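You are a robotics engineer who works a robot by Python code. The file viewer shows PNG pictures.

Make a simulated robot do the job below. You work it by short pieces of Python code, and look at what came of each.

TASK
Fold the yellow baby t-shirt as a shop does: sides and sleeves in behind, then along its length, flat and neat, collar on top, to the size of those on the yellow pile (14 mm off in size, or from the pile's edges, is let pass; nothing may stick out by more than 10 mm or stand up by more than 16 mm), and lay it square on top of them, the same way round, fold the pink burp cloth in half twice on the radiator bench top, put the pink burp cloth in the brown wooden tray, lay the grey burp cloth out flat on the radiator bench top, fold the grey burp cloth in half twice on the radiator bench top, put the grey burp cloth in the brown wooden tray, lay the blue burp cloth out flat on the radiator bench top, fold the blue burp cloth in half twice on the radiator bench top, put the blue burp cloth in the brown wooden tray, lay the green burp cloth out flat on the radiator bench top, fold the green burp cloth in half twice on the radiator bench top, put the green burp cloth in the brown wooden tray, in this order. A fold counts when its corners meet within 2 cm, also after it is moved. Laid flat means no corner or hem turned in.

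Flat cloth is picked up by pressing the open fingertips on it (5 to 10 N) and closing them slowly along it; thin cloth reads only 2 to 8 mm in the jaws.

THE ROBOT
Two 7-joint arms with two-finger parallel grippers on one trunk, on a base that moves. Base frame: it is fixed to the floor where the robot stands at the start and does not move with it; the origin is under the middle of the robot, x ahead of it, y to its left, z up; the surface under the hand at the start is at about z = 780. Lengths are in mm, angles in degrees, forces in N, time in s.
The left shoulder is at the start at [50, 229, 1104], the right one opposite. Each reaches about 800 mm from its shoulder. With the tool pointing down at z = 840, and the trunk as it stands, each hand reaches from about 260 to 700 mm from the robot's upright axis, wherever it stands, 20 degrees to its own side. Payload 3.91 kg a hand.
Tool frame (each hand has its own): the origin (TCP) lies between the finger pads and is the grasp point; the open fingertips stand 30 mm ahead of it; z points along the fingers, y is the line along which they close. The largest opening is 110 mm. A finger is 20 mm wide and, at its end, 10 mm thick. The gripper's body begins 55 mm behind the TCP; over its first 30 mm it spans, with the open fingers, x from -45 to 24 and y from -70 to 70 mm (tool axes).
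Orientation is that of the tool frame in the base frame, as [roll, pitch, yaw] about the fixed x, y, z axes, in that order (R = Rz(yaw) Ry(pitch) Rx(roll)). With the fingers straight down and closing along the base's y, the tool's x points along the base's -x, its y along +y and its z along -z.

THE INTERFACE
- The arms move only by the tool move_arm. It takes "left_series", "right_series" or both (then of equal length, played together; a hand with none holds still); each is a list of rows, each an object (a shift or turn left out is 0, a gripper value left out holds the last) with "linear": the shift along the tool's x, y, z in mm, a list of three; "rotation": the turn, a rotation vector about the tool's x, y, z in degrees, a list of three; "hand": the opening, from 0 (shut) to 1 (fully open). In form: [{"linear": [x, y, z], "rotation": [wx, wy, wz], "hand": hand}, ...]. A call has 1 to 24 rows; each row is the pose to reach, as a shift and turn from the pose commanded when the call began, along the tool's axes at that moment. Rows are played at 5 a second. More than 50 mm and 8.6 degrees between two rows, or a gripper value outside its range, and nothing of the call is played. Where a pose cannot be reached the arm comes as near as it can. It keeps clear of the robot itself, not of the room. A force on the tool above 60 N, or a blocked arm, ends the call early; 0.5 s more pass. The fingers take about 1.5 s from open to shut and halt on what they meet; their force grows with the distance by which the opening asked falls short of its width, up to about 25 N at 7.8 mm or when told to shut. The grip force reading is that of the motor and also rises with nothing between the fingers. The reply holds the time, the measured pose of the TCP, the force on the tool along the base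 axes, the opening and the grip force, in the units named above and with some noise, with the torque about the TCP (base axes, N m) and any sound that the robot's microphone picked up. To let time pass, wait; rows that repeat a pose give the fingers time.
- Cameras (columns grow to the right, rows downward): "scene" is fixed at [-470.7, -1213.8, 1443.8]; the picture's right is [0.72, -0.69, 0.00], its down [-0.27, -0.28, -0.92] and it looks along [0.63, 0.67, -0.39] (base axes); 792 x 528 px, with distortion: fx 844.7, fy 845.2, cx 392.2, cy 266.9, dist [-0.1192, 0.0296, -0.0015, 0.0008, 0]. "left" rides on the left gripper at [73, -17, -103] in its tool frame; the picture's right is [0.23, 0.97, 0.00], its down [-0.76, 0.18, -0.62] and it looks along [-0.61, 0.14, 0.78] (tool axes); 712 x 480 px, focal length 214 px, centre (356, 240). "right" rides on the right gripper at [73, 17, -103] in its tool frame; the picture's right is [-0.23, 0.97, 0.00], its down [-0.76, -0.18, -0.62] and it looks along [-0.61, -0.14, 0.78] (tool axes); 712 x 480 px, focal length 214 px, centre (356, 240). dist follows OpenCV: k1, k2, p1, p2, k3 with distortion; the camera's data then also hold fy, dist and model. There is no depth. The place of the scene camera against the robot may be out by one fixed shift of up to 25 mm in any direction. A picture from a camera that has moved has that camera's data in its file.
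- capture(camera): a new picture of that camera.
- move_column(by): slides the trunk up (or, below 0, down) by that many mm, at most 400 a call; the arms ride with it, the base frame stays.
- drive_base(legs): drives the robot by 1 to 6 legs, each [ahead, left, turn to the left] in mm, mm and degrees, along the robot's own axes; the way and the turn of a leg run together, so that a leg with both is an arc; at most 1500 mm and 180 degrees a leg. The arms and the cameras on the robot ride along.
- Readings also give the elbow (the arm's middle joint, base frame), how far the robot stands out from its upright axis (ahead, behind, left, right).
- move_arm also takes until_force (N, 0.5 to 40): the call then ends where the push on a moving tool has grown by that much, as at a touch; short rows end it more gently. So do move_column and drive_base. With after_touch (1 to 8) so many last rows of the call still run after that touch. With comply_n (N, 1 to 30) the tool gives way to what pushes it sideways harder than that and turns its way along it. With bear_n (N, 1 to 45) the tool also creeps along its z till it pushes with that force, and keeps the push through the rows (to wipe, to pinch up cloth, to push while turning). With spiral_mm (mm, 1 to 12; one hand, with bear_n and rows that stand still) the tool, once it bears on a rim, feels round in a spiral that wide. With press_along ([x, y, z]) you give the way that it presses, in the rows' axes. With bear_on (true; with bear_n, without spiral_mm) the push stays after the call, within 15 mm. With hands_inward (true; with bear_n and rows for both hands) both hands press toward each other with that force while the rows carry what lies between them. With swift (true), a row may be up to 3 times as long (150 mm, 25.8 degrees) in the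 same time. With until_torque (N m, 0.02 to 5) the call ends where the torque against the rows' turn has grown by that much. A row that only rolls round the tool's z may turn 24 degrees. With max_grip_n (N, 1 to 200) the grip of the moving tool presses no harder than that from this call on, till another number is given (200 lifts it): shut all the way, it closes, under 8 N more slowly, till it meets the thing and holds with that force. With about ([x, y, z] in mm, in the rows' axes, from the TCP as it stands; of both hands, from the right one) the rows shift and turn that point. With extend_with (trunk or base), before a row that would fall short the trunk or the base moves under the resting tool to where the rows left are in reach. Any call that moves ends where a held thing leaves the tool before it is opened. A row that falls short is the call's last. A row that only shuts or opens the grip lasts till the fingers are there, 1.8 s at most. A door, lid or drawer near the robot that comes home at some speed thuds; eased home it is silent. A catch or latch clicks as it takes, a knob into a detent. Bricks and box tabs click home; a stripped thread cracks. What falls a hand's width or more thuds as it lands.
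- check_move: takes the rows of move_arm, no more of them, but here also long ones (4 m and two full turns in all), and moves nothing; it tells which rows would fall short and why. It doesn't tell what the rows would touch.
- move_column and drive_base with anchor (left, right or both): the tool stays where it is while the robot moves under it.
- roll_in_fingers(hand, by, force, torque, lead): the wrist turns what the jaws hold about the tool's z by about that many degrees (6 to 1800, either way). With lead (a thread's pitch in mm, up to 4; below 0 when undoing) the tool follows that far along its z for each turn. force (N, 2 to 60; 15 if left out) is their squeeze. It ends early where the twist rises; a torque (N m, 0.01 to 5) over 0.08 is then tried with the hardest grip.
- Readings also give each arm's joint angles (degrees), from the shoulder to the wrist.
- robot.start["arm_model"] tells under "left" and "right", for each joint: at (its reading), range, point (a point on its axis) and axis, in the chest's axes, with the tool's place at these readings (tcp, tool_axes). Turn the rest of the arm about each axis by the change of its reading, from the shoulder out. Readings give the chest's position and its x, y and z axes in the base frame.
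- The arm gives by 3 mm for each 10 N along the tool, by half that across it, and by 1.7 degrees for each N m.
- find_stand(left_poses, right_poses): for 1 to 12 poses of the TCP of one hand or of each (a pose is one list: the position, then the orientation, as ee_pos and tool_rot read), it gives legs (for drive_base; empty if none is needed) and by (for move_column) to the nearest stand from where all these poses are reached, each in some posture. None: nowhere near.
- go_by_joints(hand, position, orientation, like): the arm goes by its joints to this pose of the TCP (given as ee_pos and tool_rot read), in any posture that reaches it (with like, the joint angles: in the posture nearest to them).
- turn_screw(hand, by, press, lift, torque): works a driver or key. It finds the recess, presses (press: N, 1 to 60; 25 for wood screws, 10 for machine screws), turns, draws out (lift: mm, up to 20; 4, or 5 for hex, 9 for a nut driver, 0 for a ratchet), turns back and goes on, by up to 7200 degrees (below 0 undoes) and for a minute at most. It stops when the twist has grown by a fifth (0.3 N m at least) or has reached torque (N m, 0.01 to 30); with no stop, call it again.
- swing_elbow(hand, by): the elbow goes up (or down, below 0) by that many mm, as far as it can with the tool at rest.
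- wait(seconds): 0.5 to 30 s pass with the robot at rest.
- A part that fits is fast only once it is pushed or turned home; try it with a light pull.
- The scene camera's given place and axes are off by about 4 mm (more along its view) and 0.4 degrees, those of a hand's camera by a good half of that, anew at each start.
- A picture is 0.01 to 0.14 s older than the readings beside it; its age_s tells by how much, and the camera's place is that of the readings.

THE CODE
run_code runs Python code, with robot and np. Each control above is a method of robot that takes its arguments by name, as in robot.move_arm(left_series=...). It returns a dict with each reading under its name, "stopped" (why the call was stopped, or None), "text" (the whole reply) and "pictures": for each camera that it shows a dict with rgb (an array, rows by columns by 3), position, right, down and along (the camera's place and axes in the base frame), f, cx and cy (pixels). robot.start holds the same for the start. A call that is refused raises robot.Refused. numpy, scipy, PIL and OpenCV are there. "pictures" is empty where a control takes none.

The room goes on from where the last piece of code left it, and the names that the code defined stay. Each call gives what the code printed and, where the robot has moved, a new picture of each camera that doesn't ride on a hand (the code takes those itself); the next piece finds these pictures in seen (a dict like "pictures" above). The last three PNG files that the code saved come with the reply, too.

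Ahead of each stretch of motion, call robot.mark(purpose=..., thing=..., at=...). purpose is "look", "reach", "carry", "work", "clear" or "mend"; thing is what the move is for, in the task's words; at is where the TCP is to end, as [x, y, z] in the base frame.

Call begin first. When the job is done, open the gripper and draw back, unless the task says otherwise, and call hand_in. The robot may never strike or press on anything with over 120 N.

Request:
begin()

```text
The code runs in /workdir/runs/start0.
time: 0.0
left_ee_pos: [406.0, 99.5, 1112.8]
left_tool_rot: [179.9, -0.2, -179.4]
left_ft_force: [0.0, 0.0, 0.0]
left_wrist_torque: [0.0, 0.0, 0.0]
left_width: 110.0
left_grasp_force: 0.0
left_joint angles: [123.3, 30.4, -95.2, 98.4, -59.7, 97.6, -110.7]
left_elbow: [282.9, 368.9, 1253.9]
right_ee_pos: [491.3, -252.6, 1128.2]
right_tool_rot: [179.9, 0.4, 179.7]
right_ft_force: [0.0, 0.0, 0.0]
right_wrist_torque: [0.0, 0.0, 0.0]
right_width: 110.0
right_grasp_force: 0.0
right_joint angles: [132.0, 39.7, -115.6, 80.9, -59.9, 98.0, -143.5]
right_elbow: [241.1, -413.0, 1264.9]
trunk travel left (down, up): [-324.0, 179.0]
robot x, y, heading: [-0.1, -2.5, 0.2]
stands out: [540.0, 300.0, 430.0, 480.0]
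chest position: [0.0, -0.1, 1103.5]
chest axes: [[1.0, 0.0, 0.0], [0.0, 1.0, 0.0], [0.0, 0.0, 1.0]]
at 0 s; pictures: scene
```

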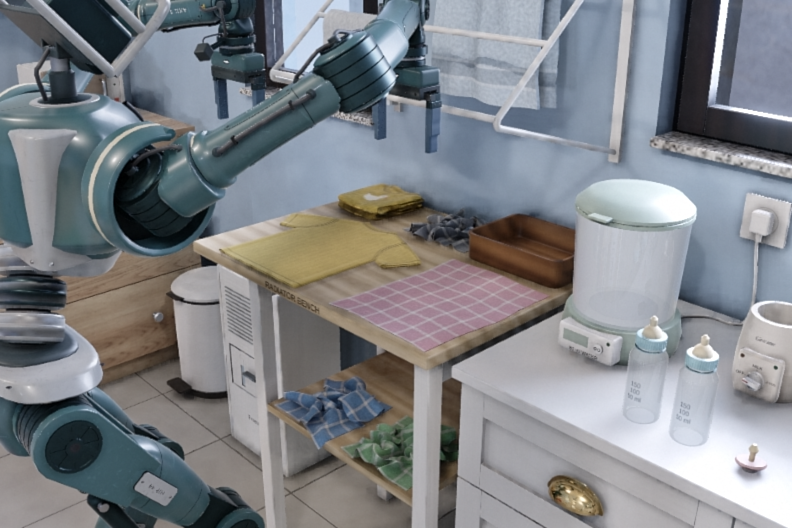

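```python
import numpy as np, cv2
from PIL import Image
print(robot.start.keys())
print(robot.start['arm_model'])
P={}
for c in ['scene','left','right']:
    r=robot.capture(camera=c)
    p=r['pictures'][c]; P[c]=p
    print(c,{k:v for k,v in p.items() if k!='rgb'})
    im=Image.fromarray(p['rgb']); im=im.resize((im.width*2,im.height*2),Image.LANCZOS); im.save(f'{c}0.png')
print(r['text'])
```

```text
dict_keys(['stopped', 'text', 'time', 'left_ee_pos', 'left_tool_rot', 'left_ft_force', 'left_wrist_torque', 'left_width', 'left_grasp_force', 'left_joint angles', 'left_elbow', 'right_ee_pos', 'right_tool_rot', 'right_ft_force', 'right_wrist_torque', 'right_width', 'right_grasp_force', 'right_joint angles', 'right_elbow', 'trunk travel left (down, up)', 'robot x, y, heading', 'stands out', 'chest position', 'chest axes', 'pictures', 'arm_model'])
{'left': {'at': [123.27, 30.41, -95.25, 98.44, -59.73, 97.59, -110.73], 'range': [[-66.0, 170.0], [-23.0, 147.0], [-147.0, 147.0], [2.0, 144.0], [-164.0, 164.0], [-115.0, 115.0], [-172.0, 172.0]], 'point': [[50.0, 164.6, 0.0], [50.0, 229.0, 0.0], [117.1, 276.1, 44.0], [283.0, 368.7, 150.7], [333.2, 287.5, 173.0], [406.8, 99.1, 199.1], [406.6, 99.2, 144.1]], 'axis': [[0.0, -1.0, 0.0], [-0.5486, 0.0, 0.8361], [-0.7211, -0.5061, -0.4732], [0.5076, 0.0789, -0.858], [-0.3606, 0.9238, -0.1284], [0.9317, 0.3633, -0.0029], [0.004, -0.0024, 1.0]], 'slides': [False, False, False, False, False, False, False], 'tcp': [406.0, 99.5, 9.1], 'tool_axes': [[-0.9999, -0.01, 0.004], [-0.01, 0.9999, 0.0024], [-0.004, 0.0024, -1.0]]}, 'right': {'at': [132.02, 39.73, -115.56, 80.92, -59.93, 98.0, -143.5], 'range': [[-66.0, 170.0], [-23.0, 147.0], [-147.0, 147.0], [2.0, 144.0], [-164.0, 164.0], [-115.0, 115.0], [-172.0, 172.0]], 'point': [[50.0, -164.6,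 0.0], [50.0, -229.0, 0.0], [103.1, -288.4, 47.9], [241.5, -413.3, 160.9], [327.1, -372.0, 184.9], [490.0, -252.8, 214.6], [490.4, -252.7, 159.6]], 'axis': [[0.0, -1.0, 0.0], [0.6694, 0.0, -0.7429], [0.5713, -0.6392, 0.5148], [-0.399, 0.3319, 0.8548], [0.7984, 0.5842, 0.1459], [-0.5902, 0.8072, -0.0027], [0.0071, 0.0018, -1.0]], 'slides': [False, False, False, False, False, False, False], 'tcp': [491.3, -252.5, 24.6], 'tool_axes': [[-1.0, 0.0056, -0.0071], [0.0056, 1.0, 0.0019], [0.0071, 0.0018, -1.0]]}}
scene {'position': array([ -470.7, -1213.8,  1443.8]), 'right': array([ 0.725 , -0.6887,  0.    ]), 'down': array([-0.2701, -0.2844, -0.9199]), 'along': array([ 0.6335,  0.6669, -0.3922]), 'f': 844.7, 'cx': 392.2, 'cy': 266.9, 'fy': 845.2, 'dist': array([-0.1192,  0.0296, -0.0015,  0.0008,  0.    ]), 'model': 'radial', 'age_s': 0.07}
left {'position': array([ 334. ,   81.7, 1216. ]), 'right': array([-0.2371,  0.9714,  0.0048]), 'down': array([0.7611, 0.1827, 0.6223]), 'along': array([ 0.6037,  0.1512, -0.7827]), 'f': 214.0, 'cx': 356.0, 'cy': 240.0, 'age_s': 0.023}
right {'position': array([ 418. , -234.8, 1230.7]), 'right': array([0.2324, 0.9726, 0.0056]), 'down': array([ 0.7552, -0.1841,  0.6292]), 'along': array([ 0.613 , -0.1419, -0.7772]), 'f': 214.0, 'cx': 356.0, 'cy': 240.0, 'age_s': 0.015}
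taken
at 0 s; pictures: scene0.png, left0.png, right0.png
```

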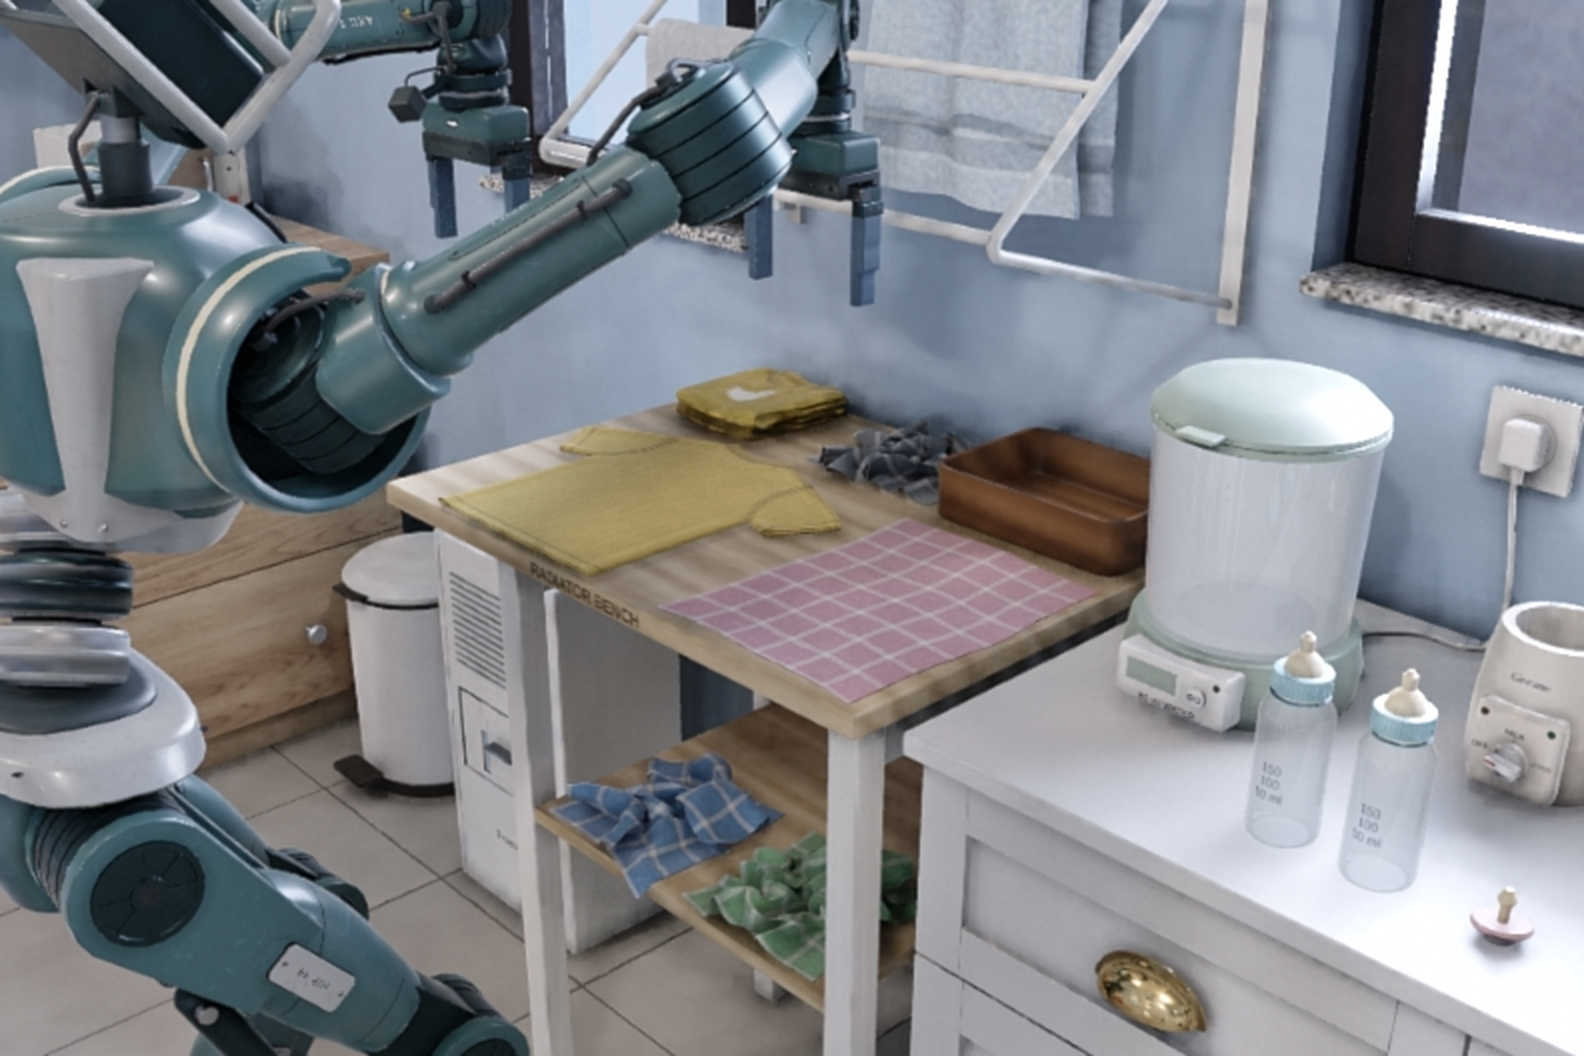

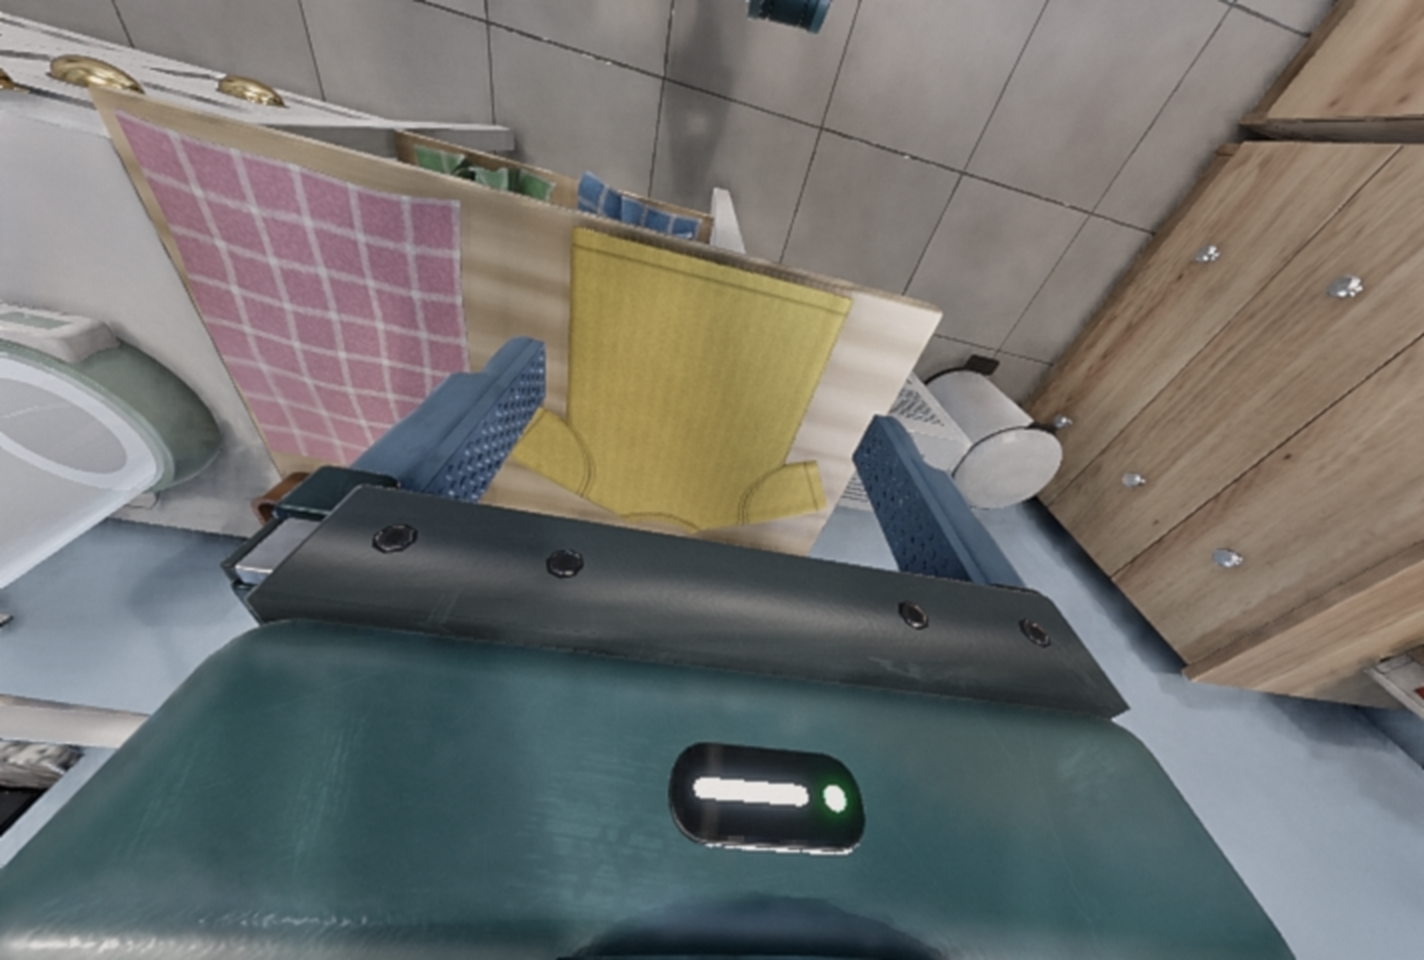

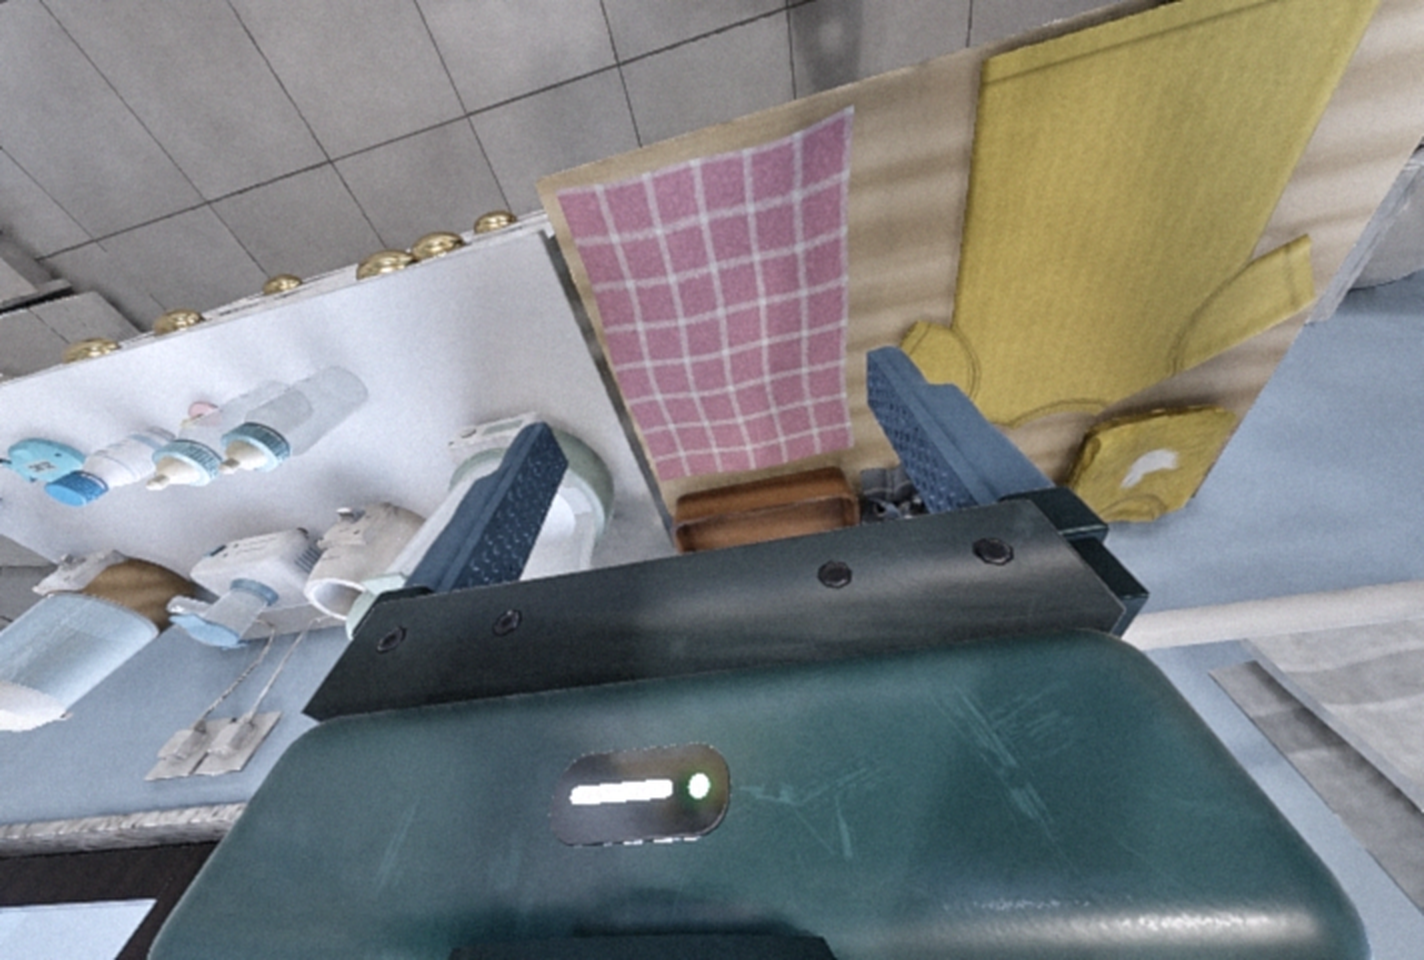

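```python
from scipy.spatial.transform import Rotation as Rot
from PIL import ImageDraw
def proj(p,X):
    X=np.asarray(X,float); d=X-np.asarray(p['position'])
    x=d@np.asarray(p['right']); y=d@np.asarray(p['down']); z=d@np.asarray(p['along'])
    z=np.where(z<1e-3,1e-3,z)
    a=x/z;b=y/z
    if 'dist' in p:
        k1,k2,p1,p2,k3=p['dist']; r2=a*a+b*b; r2=np.minimum(r2,2)
        f=1+k1*r2+k2*r2**2+k3*r2**3
        a,b=a*f+2*p1*a*b+p2*(r2+2*a*a), b*f+p1*(r2+2*b*b)+2*p2*a*b
    return np.stack([p['cx']+p['f']*a,p['cy']+p.get('fy',p['f'])*b],-1)
def ray(p,u,v):
    if 'dist' in p:
        K=np.array([[p['f'],0,p['cx']],[0,p['fy'],p['cy']],[0,0,1]])
        a,b=cv2.undistortPoints(np.array([[[u,v]]],float),K,np.array(p['dist'],float))[0,0]
    else: a=(u-p['cx'])/p['f']; b=(v-p['cy'])/p['f']
    d=a*np.asarray(p['right'])+b*np.asarray(p['down'])+np.asarray(p['along'])
    return np.asarray(p['position'],float),d/np.linalg.norm(d)
def bp(p,u,v,z):
    o,d=ray(p,u,v); return o+d*(z-o[2])/d[2]
def tri(*obs):
    A=np.zeros((3,3));b=np.zeros(3);R=[]
    for p,u,v in obs:
        o,d=ray(p,u,v);M=np.eye(3)-np.outer(d,d);A+=M;b+=M@o;R.append((o,M))
    X=np.linalg.solve(A,b)
    return X.round(1),[round(float(np.linalg.norm(M@(X-o))),1) for o,M in R]
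def ortho(p,z=780,xr=(250,850),yr=(-500,400),s=1.6,grid=50,name=None,marks=None):
    # up = +x, left = +y
    H=int((xr[1]-xr[0])*s);W=int((yr[1]-yr[0])*s)
    xs=xr[1]-(np.arange(H)+.5)/s; ys=yr[1]-(np.arange(W)+.5)/s
    X,Y=np.meshgrid(xs,ys,indexing='ij')
    uv=proj(p,np.stack([X,Y,np.full_like(X,z)],-1)).astype(np.float32)
    im=cv2.remap(np.ascontiguousarray(p['rgb']),uv[...,0],uv[...,1],cv2.INTER_CUBIC)
    if grid:
        ov=im.copy()
        for x in range(int(np.ceil(xr[0]/grid)*grid),int(xr[1])+1,grid):
            r=int((xr[1]-x)*s); cv2.line(ov,(0,r),(W,r),(0,255,255),1)
        for y in range(int(np.ceil(yr[0]/grid)*grid),int(yr[1])+1,grid):
            c=int((yr[1]-y)*s); cv2.line(ov,(c,0),(c,H),(0,255,255),1)
        im=cv2.addWeighted(im,.7,ov,.3,0)
        for x in range(int(np.ceil(xr[0]/grid)*grid),int(xr[1])+1,grid):
            r=int((xr[1]-x)*s); cv2.putText(im,str(x),(2,r-2),0,.45,(255,0,0),1,cv2.LINE_AA)
        for y in range(int(np.ceil(yr[0]/grid)*grid),int(yr[1])+1,grid):
            c=int((yr[1]-y)*s); cv2.putText(im,str(y),(c+2,14),0,.45,(255,0,0),1,cv2.LINE_AA)
    if marks is not None:
        for m in marks: cv2.circle(im,(int((yr[1]-m[1])*s),int((xr[1]-m[0])*s)),4,(255,0,0),1,cv2.LINE_AA)
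    if name: Image.fromarray(im).save(name)
    return im
def crop(p,box,k=4,name='crop.png'):
    im=Image.fromarray(p['rgb']).crop(box); im=im.resize((im.width*k,im.height*k),Image.BICUBIC); im.save(name)
for c in P: ortho(P[c],name=f'o_{c}.png',xr=(250,950),yr=(-550,450),s=1.5)
print(tri((P['scene'],388/2,486/2),(P['left'],941/2,313/2)))
print(tri((P['scene'],855/2,715/2),(P['left'],88/2,86/2),(P['right'],538/2,183/2)))
print(tri((P['scene'],660/2,607/2),(P['left'],460/2,201/2),(P['right'],853/2,106/2)))
print(tri((P['left'],460/2,201/2),(P['right'],853/2,106/2)))
print(tri((P['left'],113/2,108/2),(P['right'],557/2,192/2)))
print(tri((P['left'],820/2,461/2),(P['right'],1309/2,235/2)))
```

```text
(array([411.7, 352.5, 757.9]), [3.5, 3.5])
(array([ 411.3, -383.7,  771.3]), [10.7, 4.0, 7.2])
(array([ 423.9, -116. ,  770.5]), [8.0, 4.4, 4.5])
(array([ 427. , -118.2,  774.2]), [1.3, 1.3])
(array([ 425.9, -376.6,  770. ]), [0.0, 0.0])
(array([618.2, 296.3, 773. ]), [4.2, 4.2])
at 0 s; pictures: o_scene.png, o_left.png, o_right.png
```

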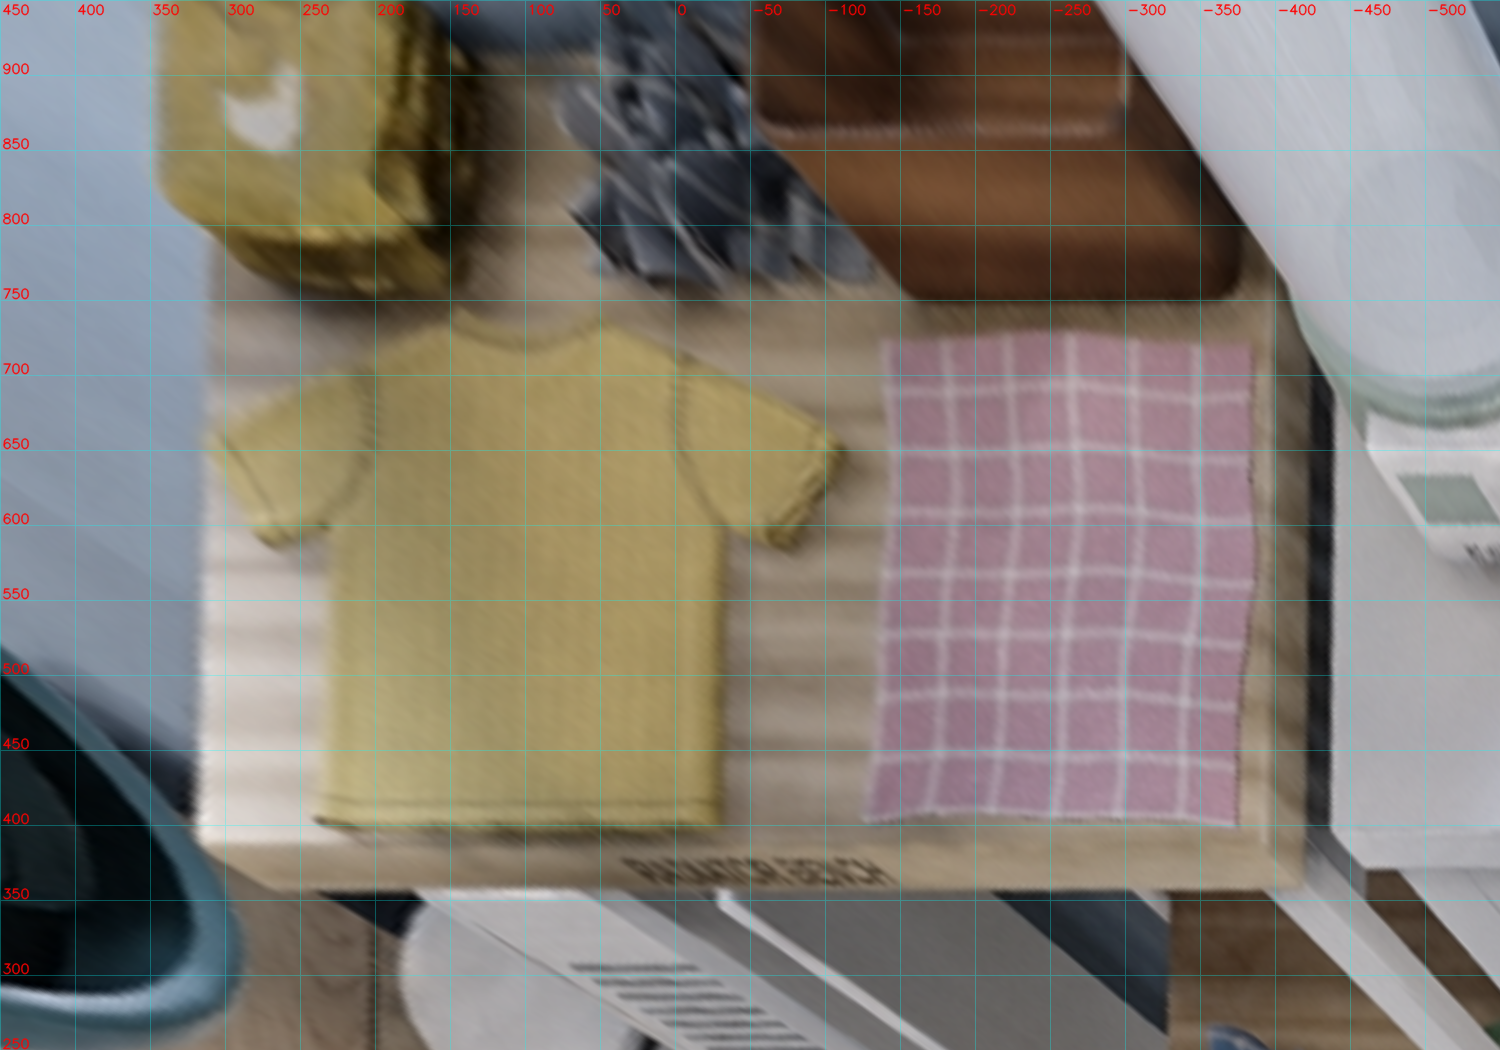

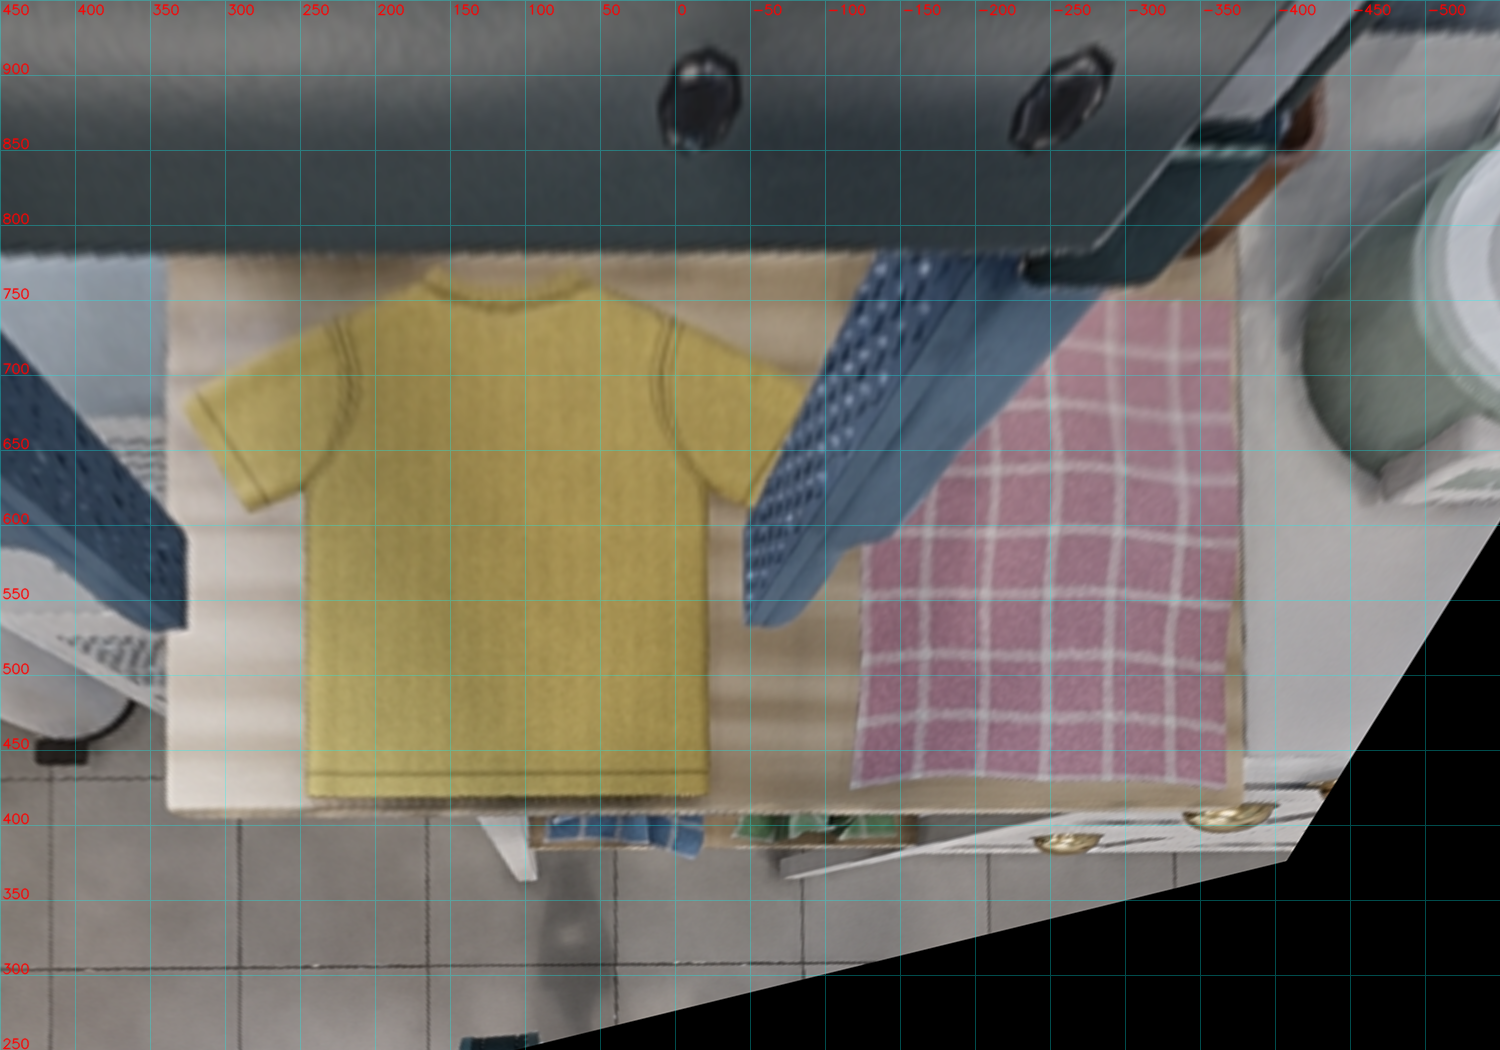

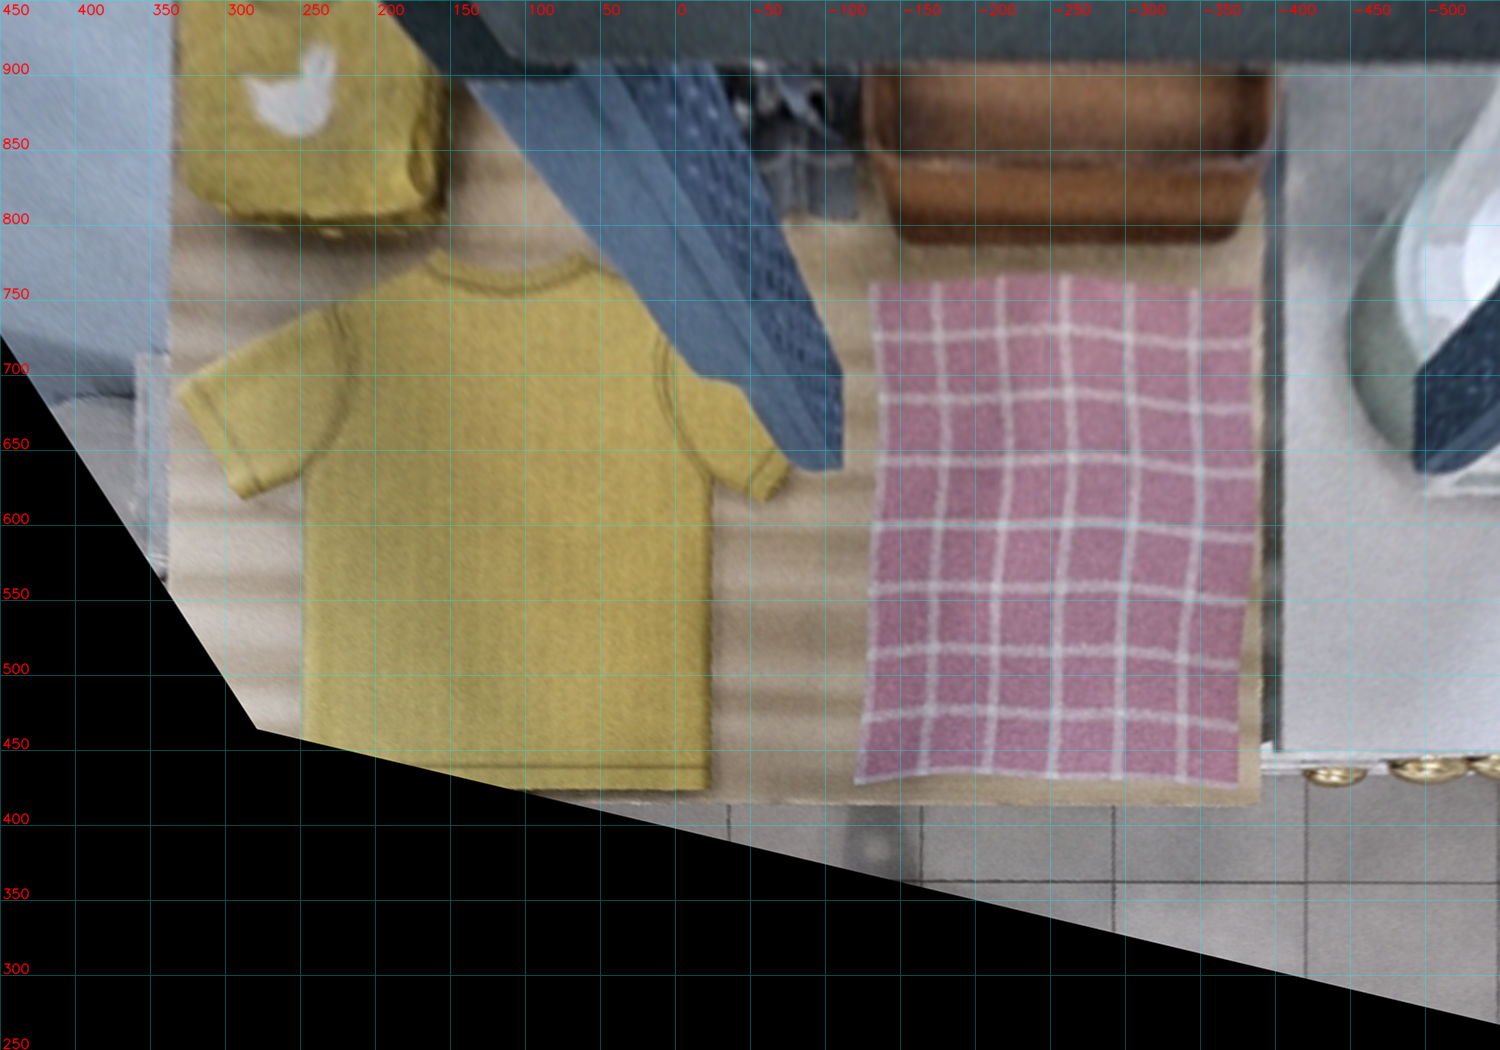

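```python
def avg(cam,n=6):
    ps=[robot.capture(camera=cam)['pictures'][cam] for i in range(n)]
    p=dict(ps[-1]); p['rgb']=np.mean([q['rgb'].astype(float) for q in ps],0).round().astype(np.uint8); return p
for c in P: P[c]=avg(c)
crop(P['scene'],(320,165,440,235),12,'a.png')
crop(P['right'],(515,185,635,275),12,'b.png')
crop(P['scene'],(250,350,480,510),6,'c.png')
print(robot.capture(camera='scene')['text'])
```

```text
taken
at 0 s; pictures: a.png, b.png, c.png
```

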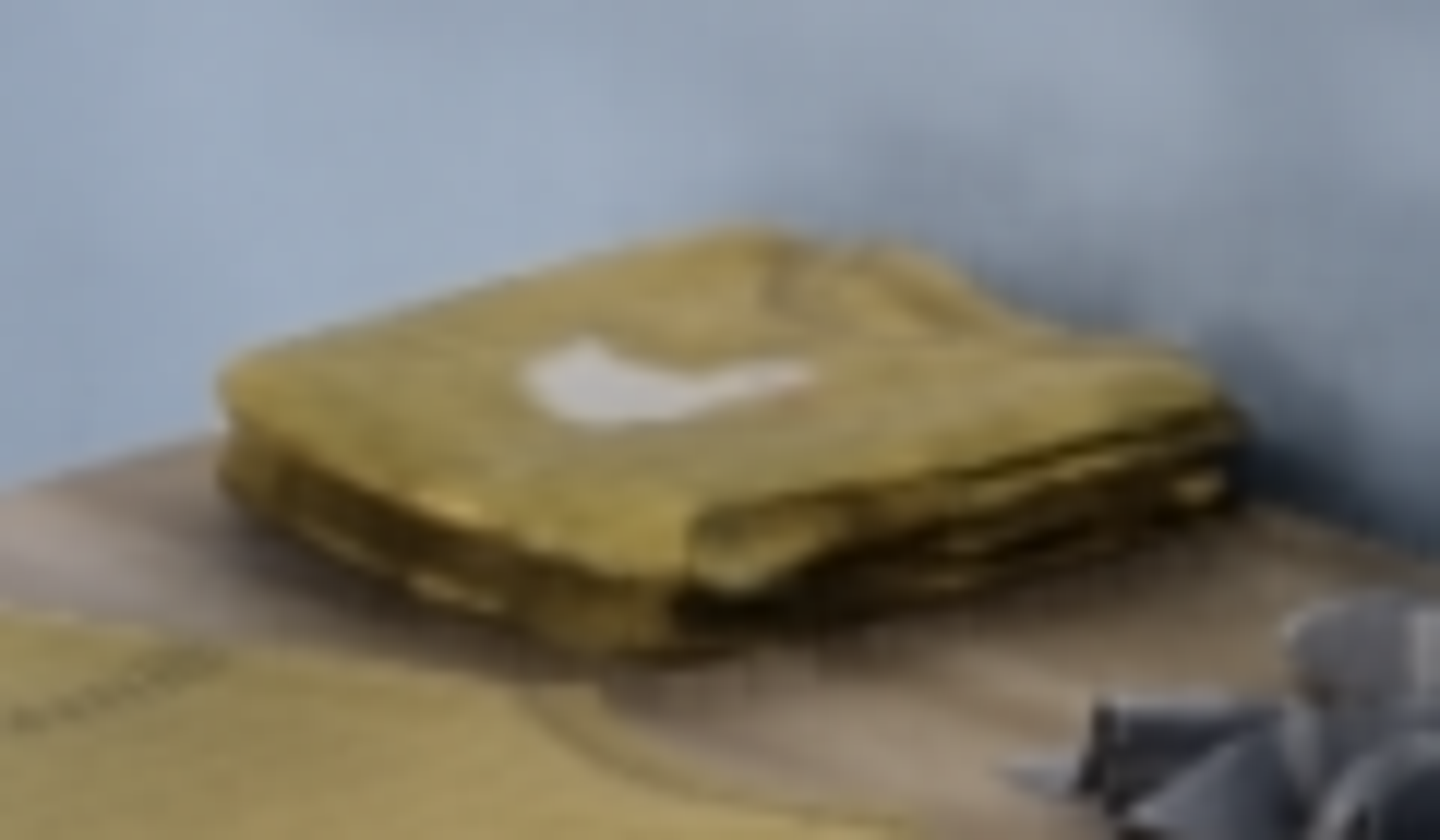

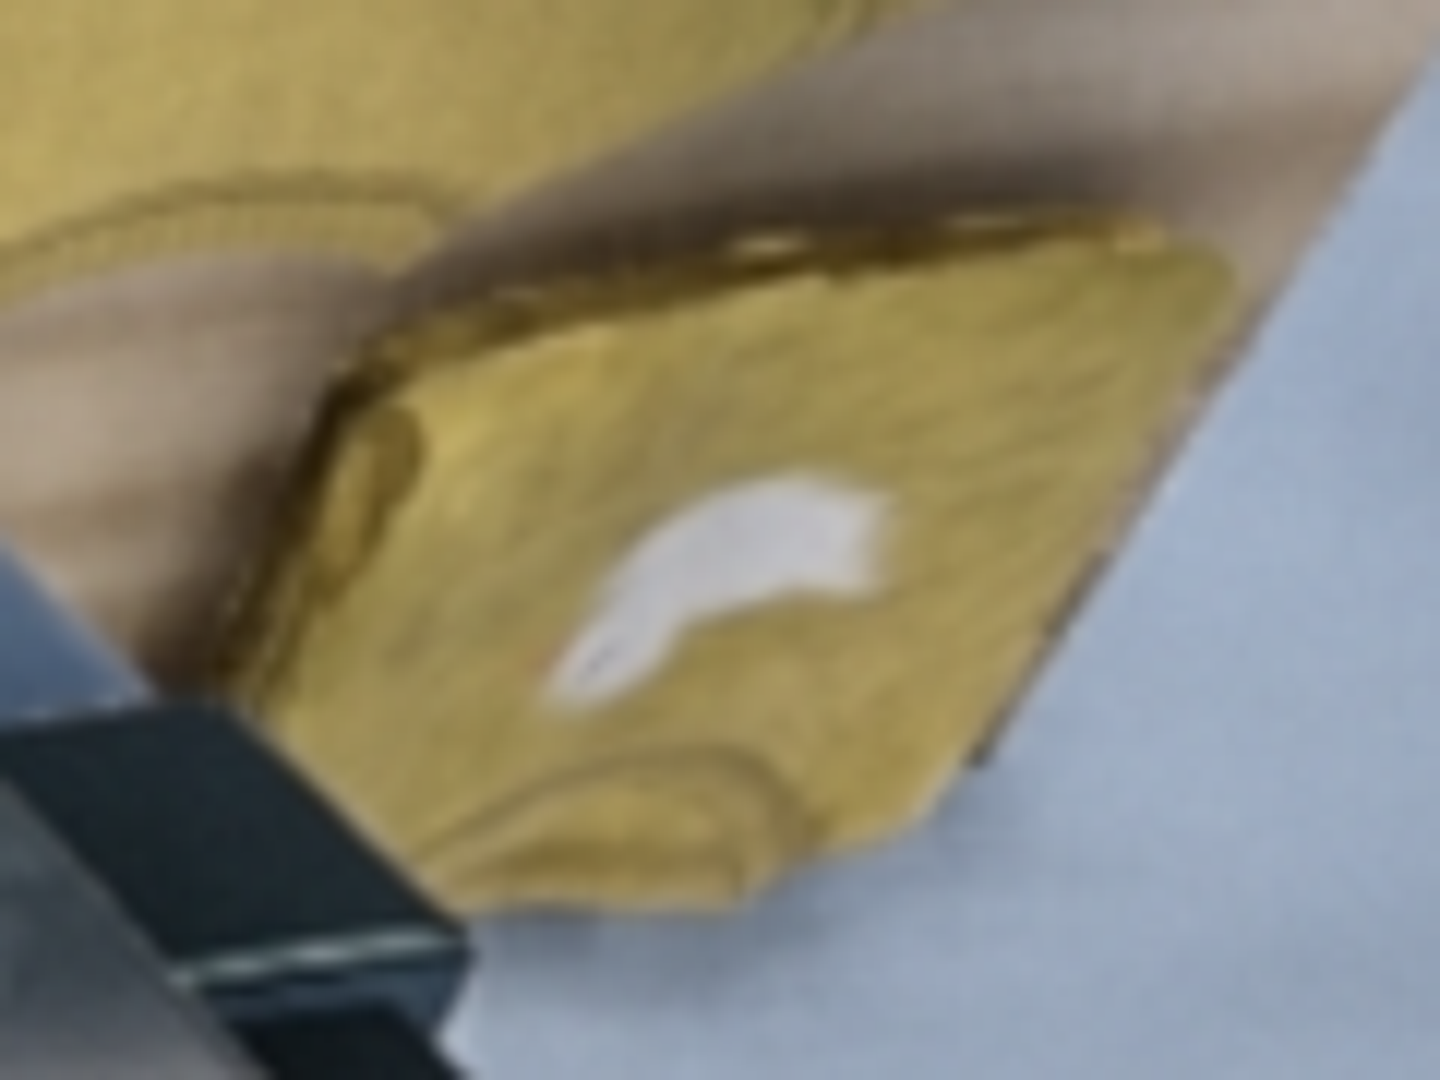

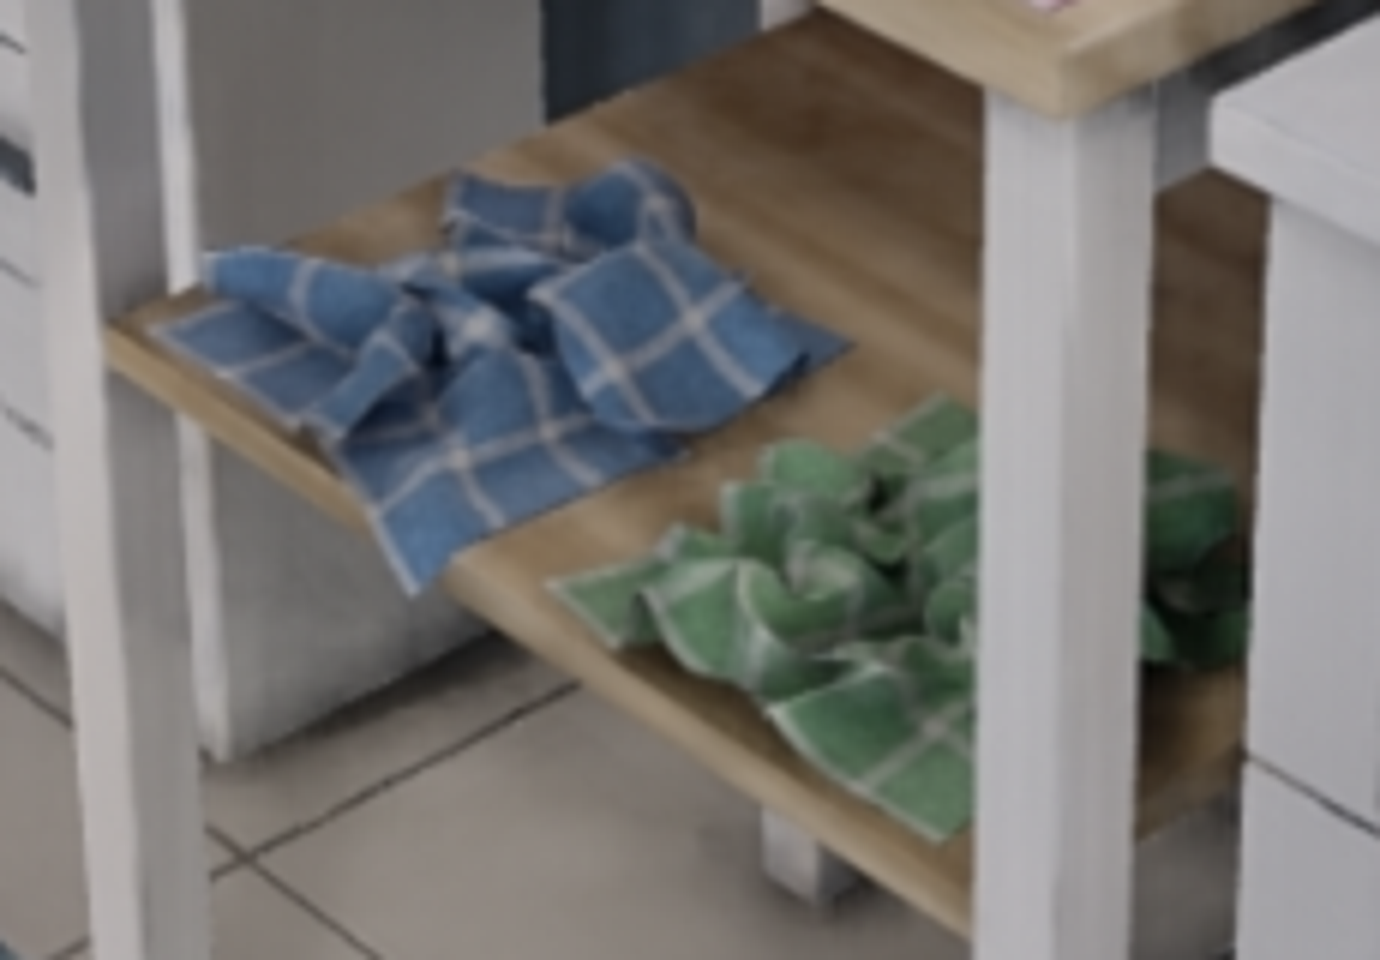

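```python
a=ortho(P['scene'],z=780,xr=(380,800),yr=(-400,350),s=2,grid=0,name='a.png')
b=ortho(P['left'],z=780,xr=(380,800),yr=(-400,350),s=2,grid=0,name='b.png')
c=ortho(P['right'],z=780,xr=(380,800),yr=(-400,350),s=2,grid=0,name='c.png')
for z in (0,50,100,150): print(z,bp(P['left'],395,12,z).round())
for poses in ([[930,230,850,180,0,180]],[[800,230,850,180,0,180]],[[930,230,850,180,45,180]],[[740,230,810,180,0,180]]):
    try: print(poses,robot.find_stand(left_poses=poses))
    except Exception as e: print(e)
```

```text
0 [123. 194.   0.]
50 [132. 189.  50.]
100 [141. 185. 100.]
150 [149. 180. 150.]
[[930, 230, 850, 180, 0, 180]] {'stopped': None, 'text': 'legs: [[300.0, 450.0, 0.0], [0.0, 0.0, -60.0]]\nby: 0.0', 'legs': [[300.0, 450.0, 0.0], [0.0, 0.0, -60.0]], 'by': 0.0, 'pictures': {}}
[[800, 230, 850, 180, 0, 180]] {'stopped': None, 'text': 'legs: [[75.0, 150.0, 0.0], [0.0, 0.0, -60.0]]\nby: 0.0', 'legs': [[75.0, 150.0, 0.0], [0.0, 0.0, -60.0]], 'by': 0.0, 'pictures': {}}
[[930, 230, 850, 180, 45, 180]] {'stopped': None, 'text': 'legs: [[75.0, 150.0, 0.0], [0.0, 0.0, -60.0]]\nby: -100.0', 'legs': [[75.0, 150.0, 0.0], [0.0, 0.0, -60.0]], 'by': -100.0, 'pictures': {}}
[[740, 230, 810, 180, 0, 180]] {'stopped': None, 'text': 'legs: [[75.0, 0.0, 0.0], [0.0, 0.0, -60.0]]\nby: 0.0', 'legs': [[75.0, 0.0, 0.0], [0.0, 0.0, -60.0]], 'by': 0.0, 'pictures': {}}
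at 0 s; pictures: scene, a.png, b.png, c.png
```

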